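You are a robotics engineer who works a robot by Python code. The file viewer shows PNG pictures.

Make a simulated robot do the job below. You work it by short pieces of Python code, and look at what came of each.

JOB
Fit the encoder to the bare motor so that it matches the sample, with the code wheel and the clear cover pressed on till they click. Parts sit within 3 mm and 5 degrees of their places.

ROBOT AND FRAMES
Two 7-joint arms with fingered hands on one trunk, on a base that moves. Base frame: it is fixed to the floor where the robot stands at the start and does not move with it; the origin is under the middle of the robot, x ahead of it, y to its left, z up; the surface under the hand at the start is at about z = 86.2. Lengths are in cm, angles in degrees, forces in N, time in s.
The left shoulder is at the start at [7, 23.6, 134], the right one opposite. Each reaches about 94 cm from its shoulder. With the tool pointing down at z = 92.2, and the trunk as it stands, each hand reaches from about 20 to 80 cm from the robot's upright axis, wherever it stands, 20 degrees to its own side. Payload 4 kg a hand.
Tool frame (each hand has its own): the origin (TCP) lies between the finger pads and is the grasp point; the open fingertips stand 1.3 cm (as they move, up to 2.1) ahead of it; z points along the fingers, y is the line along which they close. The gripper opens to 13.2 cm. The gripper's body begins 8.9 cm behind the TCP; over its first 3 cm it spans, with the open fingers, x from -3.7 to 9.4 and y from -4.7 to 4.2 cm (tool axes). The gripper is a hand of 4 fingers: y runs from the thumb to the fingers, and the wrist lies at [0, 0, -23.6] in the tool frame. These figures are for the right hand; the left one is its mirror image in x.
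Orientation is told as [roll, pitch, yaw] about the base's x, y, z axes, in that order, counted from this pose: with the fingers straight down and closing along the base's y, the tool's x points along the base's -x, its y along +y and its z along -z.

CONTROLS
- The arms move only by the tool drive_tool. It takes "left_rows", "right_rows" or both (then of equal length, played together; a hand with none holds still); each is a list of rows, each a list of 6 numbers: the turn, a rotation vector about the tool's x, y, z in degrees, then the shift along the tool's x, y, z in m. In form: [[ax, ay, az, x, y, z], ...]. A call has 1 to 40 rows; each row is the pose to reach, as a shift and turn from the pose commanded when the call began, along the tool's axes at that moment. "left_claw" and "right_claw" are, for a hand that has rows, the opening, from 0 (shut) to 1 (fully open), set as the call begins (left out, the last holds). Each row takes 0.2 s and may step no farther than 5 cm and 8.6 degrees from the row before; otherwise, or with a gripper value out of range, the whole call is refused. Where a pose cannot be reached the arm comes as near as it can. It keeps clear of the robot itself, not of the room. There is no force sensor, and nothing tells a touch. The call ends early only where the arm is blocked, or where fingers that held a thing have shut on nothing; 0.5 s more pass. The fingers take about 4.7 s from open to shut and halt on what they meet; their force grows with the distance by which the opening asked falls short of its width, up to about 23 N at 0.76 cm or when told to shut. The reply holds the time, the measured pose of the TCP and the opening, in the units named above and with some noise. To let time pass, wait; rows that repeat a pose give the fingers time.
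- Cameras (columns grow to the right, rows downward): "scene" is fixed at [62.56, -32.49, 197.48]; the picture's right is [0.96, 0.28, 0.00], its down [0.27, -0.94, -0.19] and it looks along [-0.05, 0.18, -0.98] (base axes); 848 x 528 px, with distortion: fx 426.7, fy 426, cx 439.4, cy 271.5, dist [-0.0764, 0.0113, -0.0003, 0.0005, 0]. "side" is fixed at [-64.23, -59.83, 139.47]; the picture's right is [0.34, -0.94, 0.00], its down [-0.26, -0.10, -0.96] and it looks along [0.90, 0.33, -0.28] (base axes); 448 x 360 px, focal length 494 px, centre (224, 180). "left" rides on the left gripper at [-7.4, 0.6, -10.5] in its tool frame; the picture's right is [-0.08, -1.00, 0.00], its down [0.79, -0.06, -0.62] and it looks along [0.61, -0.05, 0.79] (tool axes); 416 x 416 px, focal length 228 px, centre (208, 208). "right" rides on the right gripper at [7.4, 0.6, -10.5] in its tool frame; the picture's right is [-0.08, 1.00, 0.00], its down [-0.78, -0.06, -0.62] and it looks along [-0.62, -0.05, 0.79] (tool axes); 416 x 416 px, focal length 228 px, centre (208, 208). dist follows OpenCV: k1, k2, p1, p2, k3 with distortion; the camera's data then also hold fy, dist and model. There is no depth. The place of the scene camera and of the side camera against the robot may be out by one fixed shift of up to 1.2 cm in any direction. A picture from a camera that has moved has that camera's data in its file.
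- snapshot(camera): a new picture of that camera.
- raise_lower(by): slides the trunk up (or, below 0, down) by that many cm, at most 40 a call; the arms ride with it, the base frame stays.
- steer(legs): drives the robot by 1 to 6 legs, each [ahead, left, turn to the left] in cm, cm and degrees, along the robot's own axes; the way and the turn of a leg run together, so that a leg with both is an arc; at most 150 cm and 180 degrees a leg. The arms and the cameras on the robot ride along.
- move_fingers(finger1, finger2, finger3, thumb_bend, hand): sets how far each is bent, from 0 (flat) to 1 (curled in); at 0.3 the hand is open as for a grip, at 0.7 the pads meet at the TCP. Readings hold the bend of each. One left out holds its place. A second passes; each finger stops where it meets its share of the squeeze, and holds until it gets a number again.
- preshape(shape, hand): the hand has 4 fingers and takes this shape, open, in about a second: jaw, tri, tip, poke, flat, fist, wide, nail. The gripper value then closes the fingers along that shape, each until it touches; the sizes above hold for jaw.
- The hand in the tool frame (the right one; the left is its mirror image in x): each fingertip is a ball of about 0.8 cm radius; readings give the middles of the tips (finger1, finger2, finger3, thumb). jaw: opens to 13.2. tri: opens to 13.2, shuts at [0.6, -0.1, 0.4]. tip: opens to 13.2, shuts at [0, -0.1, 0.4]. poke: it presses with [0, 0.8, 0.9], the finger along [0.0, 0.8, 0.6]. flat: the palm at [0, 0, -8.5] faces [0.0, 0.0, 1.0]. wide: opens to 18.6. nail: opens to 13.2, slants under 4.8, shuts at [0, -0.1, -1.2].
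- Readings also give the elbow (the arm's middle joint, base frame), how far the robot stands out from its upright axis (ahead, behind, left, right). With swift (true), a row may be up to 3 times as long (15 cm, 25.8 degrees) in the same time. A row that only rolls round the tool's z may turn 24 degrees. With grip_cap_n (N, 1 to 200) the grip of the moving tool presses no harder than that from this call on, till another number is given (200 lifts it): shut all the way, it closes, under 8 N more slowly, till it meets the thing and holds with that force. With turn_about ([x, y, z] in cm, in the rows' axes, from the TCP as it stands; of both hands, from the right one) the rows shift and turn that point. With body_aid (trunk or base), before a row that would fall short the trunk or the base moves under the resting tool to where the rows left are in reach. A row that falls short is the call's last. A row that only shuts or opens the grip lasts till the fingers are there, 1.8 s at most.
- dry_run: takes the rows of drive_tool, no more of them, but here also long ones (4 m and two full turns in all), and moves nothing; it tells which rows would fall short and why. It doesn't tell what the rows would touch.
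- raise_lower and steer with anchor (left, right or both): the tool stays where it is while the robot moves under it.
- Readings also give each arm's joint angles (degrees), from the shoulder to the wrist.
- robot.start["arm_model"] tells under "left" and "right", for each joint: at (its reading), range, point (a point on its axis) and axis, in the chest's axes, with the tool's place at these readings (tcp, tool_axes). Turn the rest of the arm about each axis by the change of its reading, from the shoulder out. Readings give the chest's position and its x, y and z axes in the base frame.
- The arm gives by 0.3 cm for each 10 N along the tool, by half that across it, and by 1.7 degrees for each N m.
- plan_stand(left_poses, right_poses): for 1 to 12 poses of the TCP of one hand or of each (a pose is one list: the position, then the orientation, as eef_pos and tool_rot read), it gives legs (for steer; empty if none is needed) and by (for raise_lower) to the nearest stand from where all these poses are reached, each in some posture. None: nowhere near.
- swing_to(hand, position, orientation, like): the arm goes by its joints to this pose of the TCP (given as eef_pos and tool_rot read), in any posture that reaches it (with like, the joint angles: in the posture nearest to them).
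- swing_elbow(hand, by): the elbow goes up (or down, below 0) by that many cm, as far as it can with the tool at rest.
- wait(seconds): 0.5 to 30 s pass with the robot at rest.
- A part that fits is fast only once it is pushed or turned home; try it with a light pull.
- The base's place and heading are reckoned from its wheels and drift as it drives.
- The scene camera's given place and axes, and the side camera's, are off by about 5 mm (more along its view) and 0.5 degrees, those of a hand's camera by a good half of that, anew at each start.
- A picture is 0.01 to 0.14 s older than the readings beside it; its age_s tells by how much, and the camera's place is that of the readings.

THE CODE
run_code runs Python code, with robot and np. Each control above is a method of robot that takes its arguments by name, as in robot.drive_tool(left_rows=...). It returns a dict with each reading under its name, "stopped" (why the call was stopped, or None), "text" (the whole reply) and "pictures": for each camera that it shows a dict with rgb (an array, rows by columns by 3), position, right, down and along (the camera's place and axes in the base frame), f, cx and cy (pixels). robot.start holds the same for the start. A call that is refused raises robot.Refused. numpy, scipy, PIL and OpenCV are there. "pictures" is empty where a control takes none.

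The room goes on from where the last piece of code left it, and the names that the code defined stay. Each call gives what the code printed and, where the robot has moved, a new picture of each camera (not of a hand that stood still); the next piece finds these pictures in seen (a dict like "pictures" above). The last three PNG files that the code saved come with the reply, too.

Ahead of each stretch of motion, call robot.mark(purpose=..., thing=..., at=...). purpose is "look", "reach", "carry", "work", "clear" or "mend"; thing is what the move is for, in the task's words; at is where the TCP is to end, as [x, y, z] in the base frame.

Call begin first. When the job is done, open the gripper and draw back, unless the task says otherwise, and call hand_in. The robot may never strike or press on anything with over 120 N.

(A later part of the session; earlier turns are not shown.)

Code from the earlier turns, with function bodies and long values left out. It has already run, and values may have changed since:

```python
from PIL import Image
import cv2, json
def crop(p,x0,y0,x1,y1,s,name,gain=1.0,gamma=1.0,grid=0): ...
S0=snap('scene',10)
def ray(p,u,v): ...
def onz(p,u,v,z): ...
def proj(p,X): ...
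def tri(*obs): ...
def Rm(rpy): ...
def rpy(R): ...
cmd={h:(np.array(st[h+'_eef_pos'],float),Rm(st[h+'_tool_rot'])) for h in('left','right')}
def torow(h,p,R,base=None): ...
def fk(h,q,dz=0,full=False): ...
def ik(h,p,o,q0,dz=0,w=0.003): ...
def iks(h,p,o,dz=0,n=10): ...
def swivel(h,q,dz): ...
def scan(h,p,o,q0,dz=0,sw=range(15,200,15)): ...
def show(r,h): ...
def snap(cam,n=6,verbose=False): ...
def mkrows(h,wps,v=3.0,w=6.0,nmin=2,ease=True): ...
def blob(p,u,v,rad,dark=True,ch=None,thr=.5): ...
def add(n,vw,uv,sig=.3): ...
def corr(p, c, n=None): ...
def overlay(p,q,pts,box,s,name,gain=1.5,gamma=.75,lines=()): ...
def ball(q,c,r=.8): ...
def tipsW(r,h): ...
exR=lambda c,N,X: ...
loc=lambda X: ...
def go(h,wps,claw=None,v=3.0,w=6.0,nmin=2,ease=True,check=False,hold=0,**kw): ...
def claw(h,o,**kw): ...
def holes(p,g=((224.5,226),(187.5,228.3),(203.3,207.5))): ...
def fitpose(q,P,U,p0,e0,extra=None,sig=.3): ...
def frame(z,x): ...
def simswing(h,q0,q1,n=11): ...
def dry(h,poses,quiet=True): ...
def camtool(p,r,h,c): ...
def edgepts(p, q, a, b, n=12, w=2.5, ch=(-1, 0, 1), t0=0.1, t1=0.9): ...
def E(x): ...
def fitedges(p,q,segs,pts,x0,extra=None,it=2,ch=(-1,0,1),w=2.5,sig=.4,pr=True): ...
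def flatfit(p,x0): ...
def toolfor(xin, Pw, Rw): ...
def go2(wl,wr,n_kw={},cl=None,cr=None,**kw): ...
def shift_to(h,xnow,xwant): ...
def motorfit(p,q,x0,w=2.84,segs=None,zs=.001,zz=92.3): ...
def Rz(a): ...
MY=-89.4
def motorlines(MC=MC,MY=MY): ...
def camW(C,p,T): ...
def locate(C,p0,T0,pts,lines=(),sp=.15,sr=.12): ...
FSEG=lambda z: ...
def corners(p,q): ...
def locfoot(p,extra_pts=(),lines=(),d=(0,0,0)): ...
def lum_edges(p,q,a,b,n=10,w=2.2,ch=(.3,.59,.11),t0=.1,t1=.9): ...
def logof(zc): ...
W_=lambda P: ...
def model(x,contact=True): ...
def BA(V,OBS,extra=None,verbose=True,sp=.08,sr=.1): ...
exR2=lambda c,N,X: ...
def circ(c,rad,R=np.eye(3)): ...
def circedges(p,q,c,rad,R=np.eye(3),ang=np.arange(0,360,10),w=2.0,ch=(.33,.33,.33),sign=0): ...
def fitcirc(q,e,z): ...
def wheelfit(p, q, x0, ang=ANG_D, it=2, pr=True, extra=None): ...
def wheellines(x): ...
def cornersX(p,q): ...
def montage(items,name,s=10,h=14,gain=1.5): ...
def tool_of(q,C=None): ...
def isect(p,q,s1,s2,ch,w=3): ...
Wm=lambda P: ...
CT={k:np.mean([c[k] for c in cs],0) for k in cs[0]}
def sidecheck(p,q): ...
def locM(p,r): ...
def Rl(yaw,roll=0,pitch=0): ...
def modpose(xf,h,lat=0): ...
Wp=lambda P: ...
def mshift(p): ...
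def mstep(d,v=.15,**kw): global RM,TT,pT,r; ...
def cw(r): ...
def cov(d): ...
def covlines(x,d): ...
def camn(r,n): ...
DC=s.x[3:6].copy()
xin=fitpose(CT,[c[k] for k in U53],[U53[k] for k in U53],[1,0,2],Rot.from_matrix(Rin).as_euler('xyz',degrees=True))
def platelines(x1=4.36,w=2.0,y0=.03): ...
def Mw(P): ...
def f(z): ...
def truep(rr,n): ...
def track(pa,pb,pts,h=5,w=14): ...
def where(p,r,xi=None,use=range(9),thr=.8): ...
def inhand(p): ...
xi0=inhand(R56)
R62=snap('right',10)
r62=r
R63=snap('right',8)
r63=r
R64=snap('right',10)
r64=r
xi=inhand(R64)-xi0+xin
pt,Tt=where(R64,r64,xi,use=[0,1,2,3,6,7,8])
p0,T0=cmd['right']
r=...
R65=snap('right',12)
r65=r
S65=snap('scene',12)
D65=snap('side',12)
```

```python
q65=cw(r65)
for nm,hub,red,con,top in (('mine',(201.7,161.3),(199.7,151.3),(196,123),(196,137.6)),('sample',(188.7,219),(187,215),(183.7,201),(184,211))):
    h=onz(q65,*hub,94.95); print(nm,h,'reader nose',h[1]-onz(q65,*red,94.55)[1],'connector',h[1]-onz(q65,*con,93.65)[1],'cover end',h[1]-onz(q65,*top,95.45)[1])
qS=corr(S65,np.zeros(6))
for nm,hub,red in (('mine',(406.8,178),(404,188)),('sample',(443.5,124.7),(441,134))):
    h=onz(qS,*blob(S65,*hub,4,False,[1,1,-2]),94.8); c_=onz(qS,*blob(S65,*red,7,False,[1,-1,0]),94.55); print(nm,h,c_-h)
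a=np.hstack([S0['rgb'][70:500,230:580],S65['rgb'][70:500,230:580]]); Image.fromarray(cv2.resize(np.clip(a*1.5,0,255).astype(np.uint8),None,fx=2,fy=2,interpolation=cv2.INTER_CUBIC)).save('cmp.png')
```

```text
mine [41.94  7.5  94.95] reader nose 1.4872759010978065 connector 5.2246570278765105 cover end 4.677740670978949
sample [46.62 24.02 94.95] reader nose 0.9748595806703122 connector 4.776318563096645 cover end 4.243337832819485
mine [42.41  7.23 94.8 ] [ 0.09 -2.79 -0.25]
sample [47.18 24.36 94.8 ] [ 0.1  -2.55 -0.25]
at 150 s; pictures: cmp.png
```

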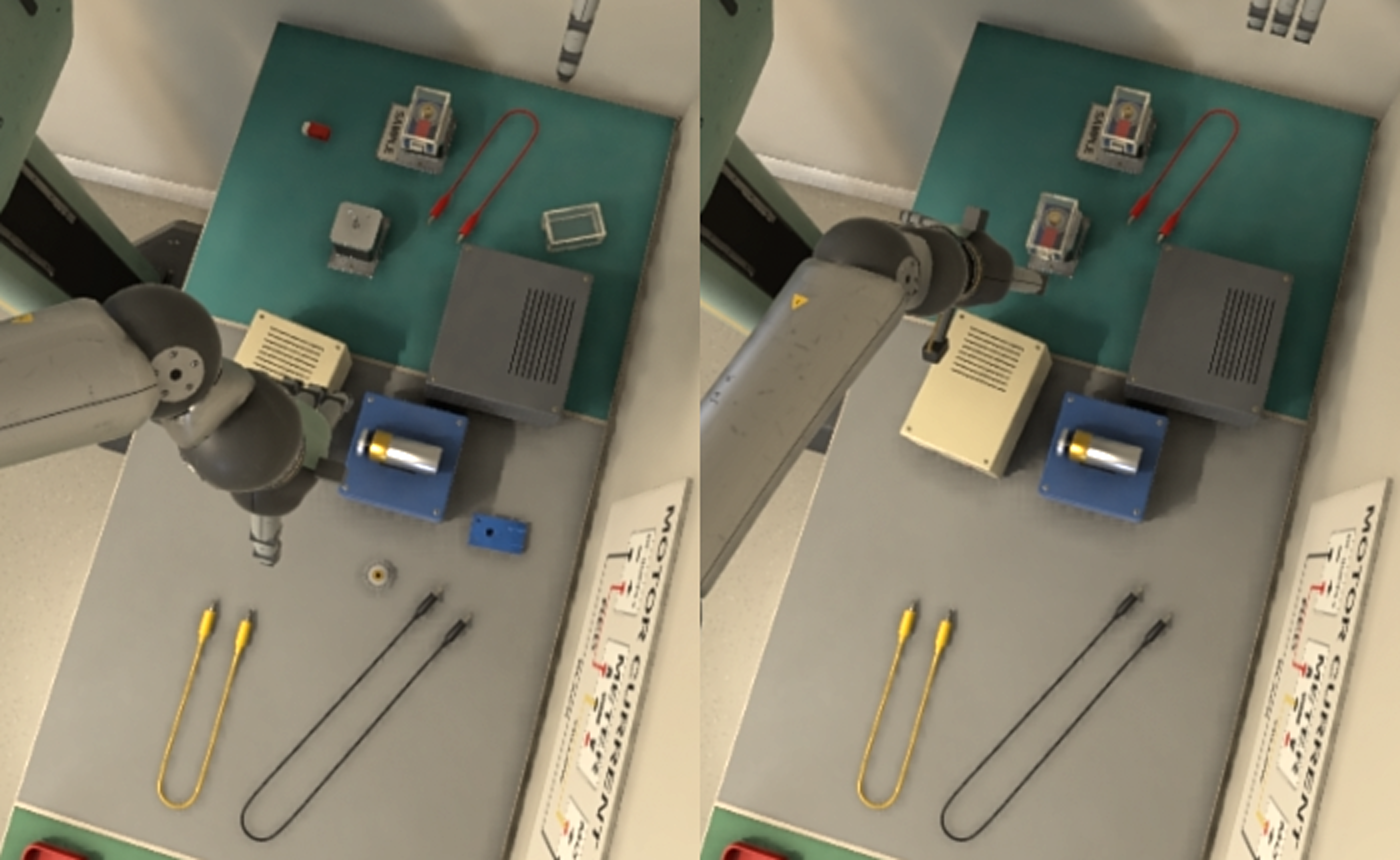

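```python
def rect(p,q,c,z,yaw=MY,g=1.6):
    X,Y=np.meshgrid(np.arange(-3.5,6,.02),np.arange(-2.8,2.8,.02),indexing='ij')
    P=np.stack([X.ravel(),Y.ravel(),0*X.ravel()],1)@Rz(yaw).T+[c[0],c[1],z]
    u=proj(q,P).reshape(*X.shape,2).astype(np.float32)
    a=np.clip(cv2.remap(p.get('rgbf',p['rgb']).astype(np.float32),u[...,0],u[...,1],cv2.INTER_CUBIC)*g,0,255).astype(np.uint8).copy()
    for x in range(-3,6): y=int((x+3.5)/.02); cv2.line(a,(0,y),(14,y),(255,255,0),1); cv2.putText(a,str(x),(16,y+4),0,.4,(255,255,0),1); cv2.line(a,(136,y),(144,y),(0,255,255),1)
    return a
# reference each unit by its cover's top corners in the scene picture
cm=np.mean([onz(qS,*u,95.45) for u in [(399.7,165.3),(418.8,169.3),(411.3,197),(392.3,192.8)]],0); cs=np.mean([onz(qS,*u,95.45) for u in [(437,112),(455.2,115.7),(448.7,141.6),(430,137.8)]],0)
om,os_=cm+[0,1.0,0],cs+[0,1.0,0]; print(om,os_,os_-om)
Image.fromarray(np.vstack([np.hstack([rect(S65,qS,o,z) for z in zz for o in (om,os_)]) for zz in ((95.45,94.95),(94.55,93.15))])).save('a.png')
crop(R65,165,190,210,235,20,'b.png',2,.85,5)
q64=camW(CT,pt,Tt); print('mine, close view: nose',onz(q64,205,192.3,94.55),'hub',onz(q64,207.6,210.7,94.95))
```

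```text
[42.45  7.17 95.45] [47.3  24.49 95.45] [ 4.85 17.32  0.  ]
mine, close view: nose [42.05  5.91 94.55] hub [42.02  7.58 94.95]
at 150 s; pictures: a.png, b.png
```

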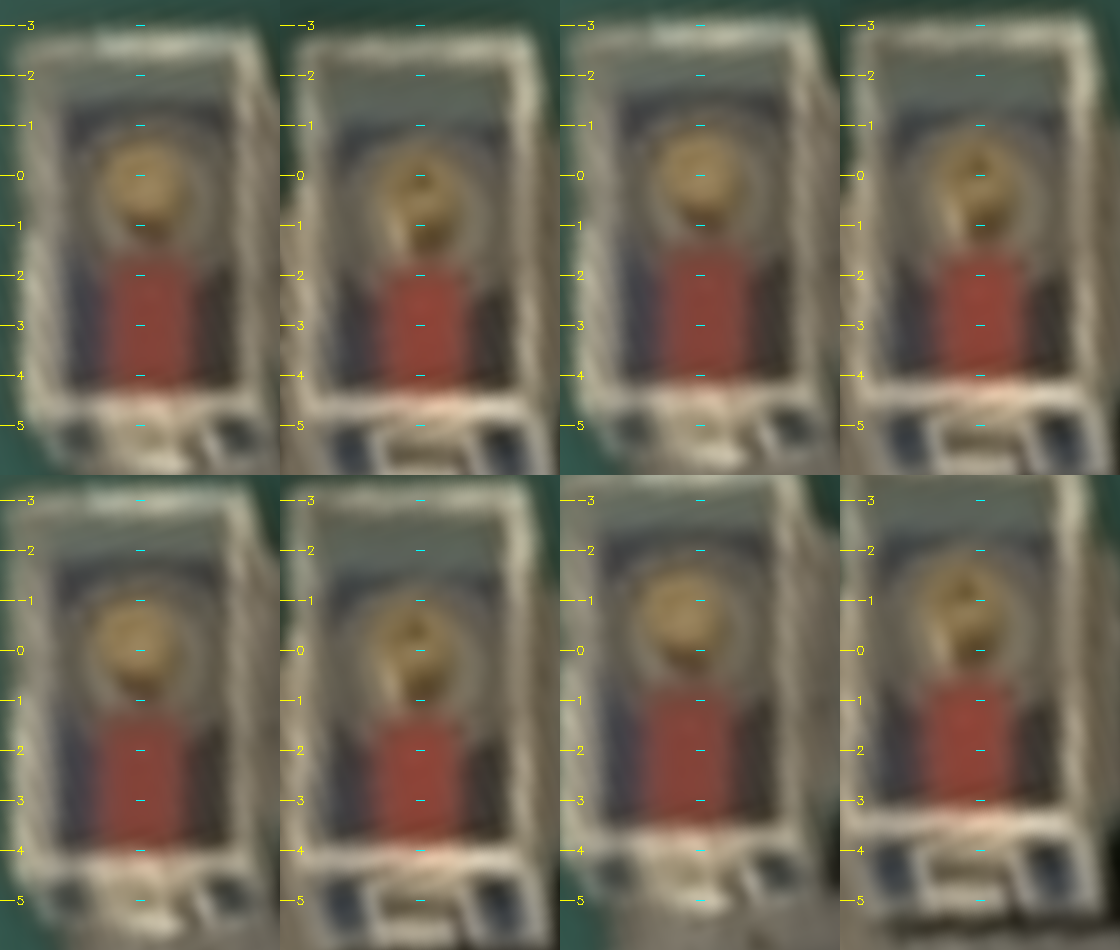

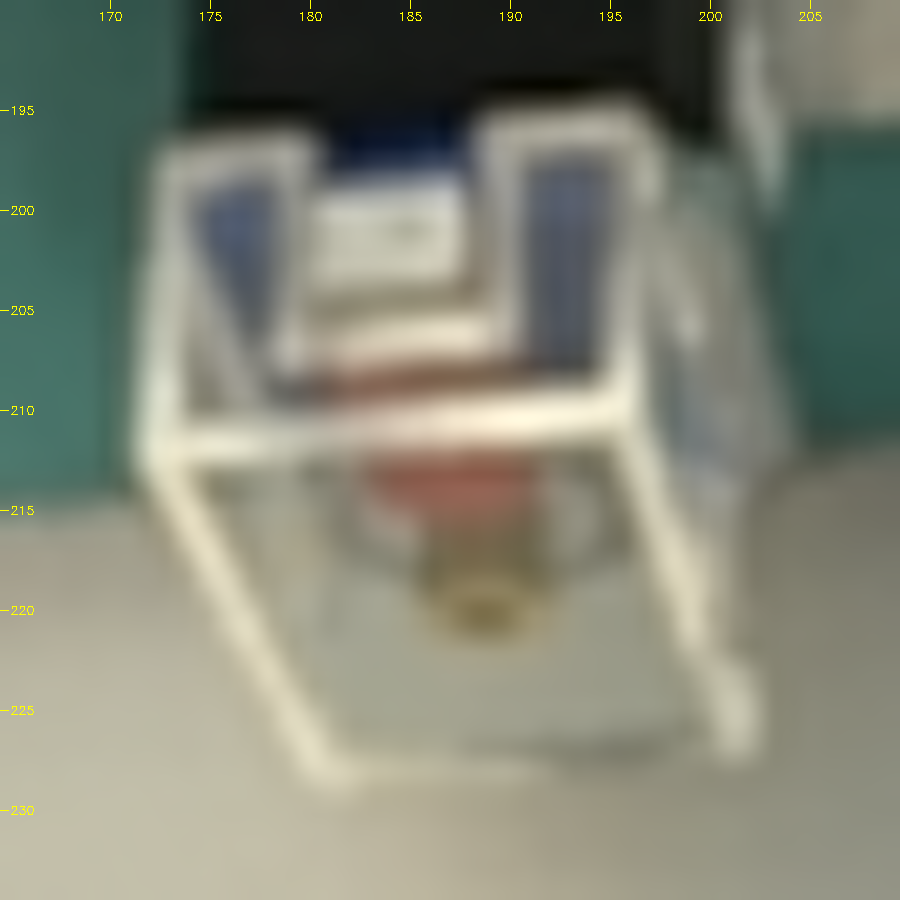

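Request:
hand_in()

```text
Handed in.
```

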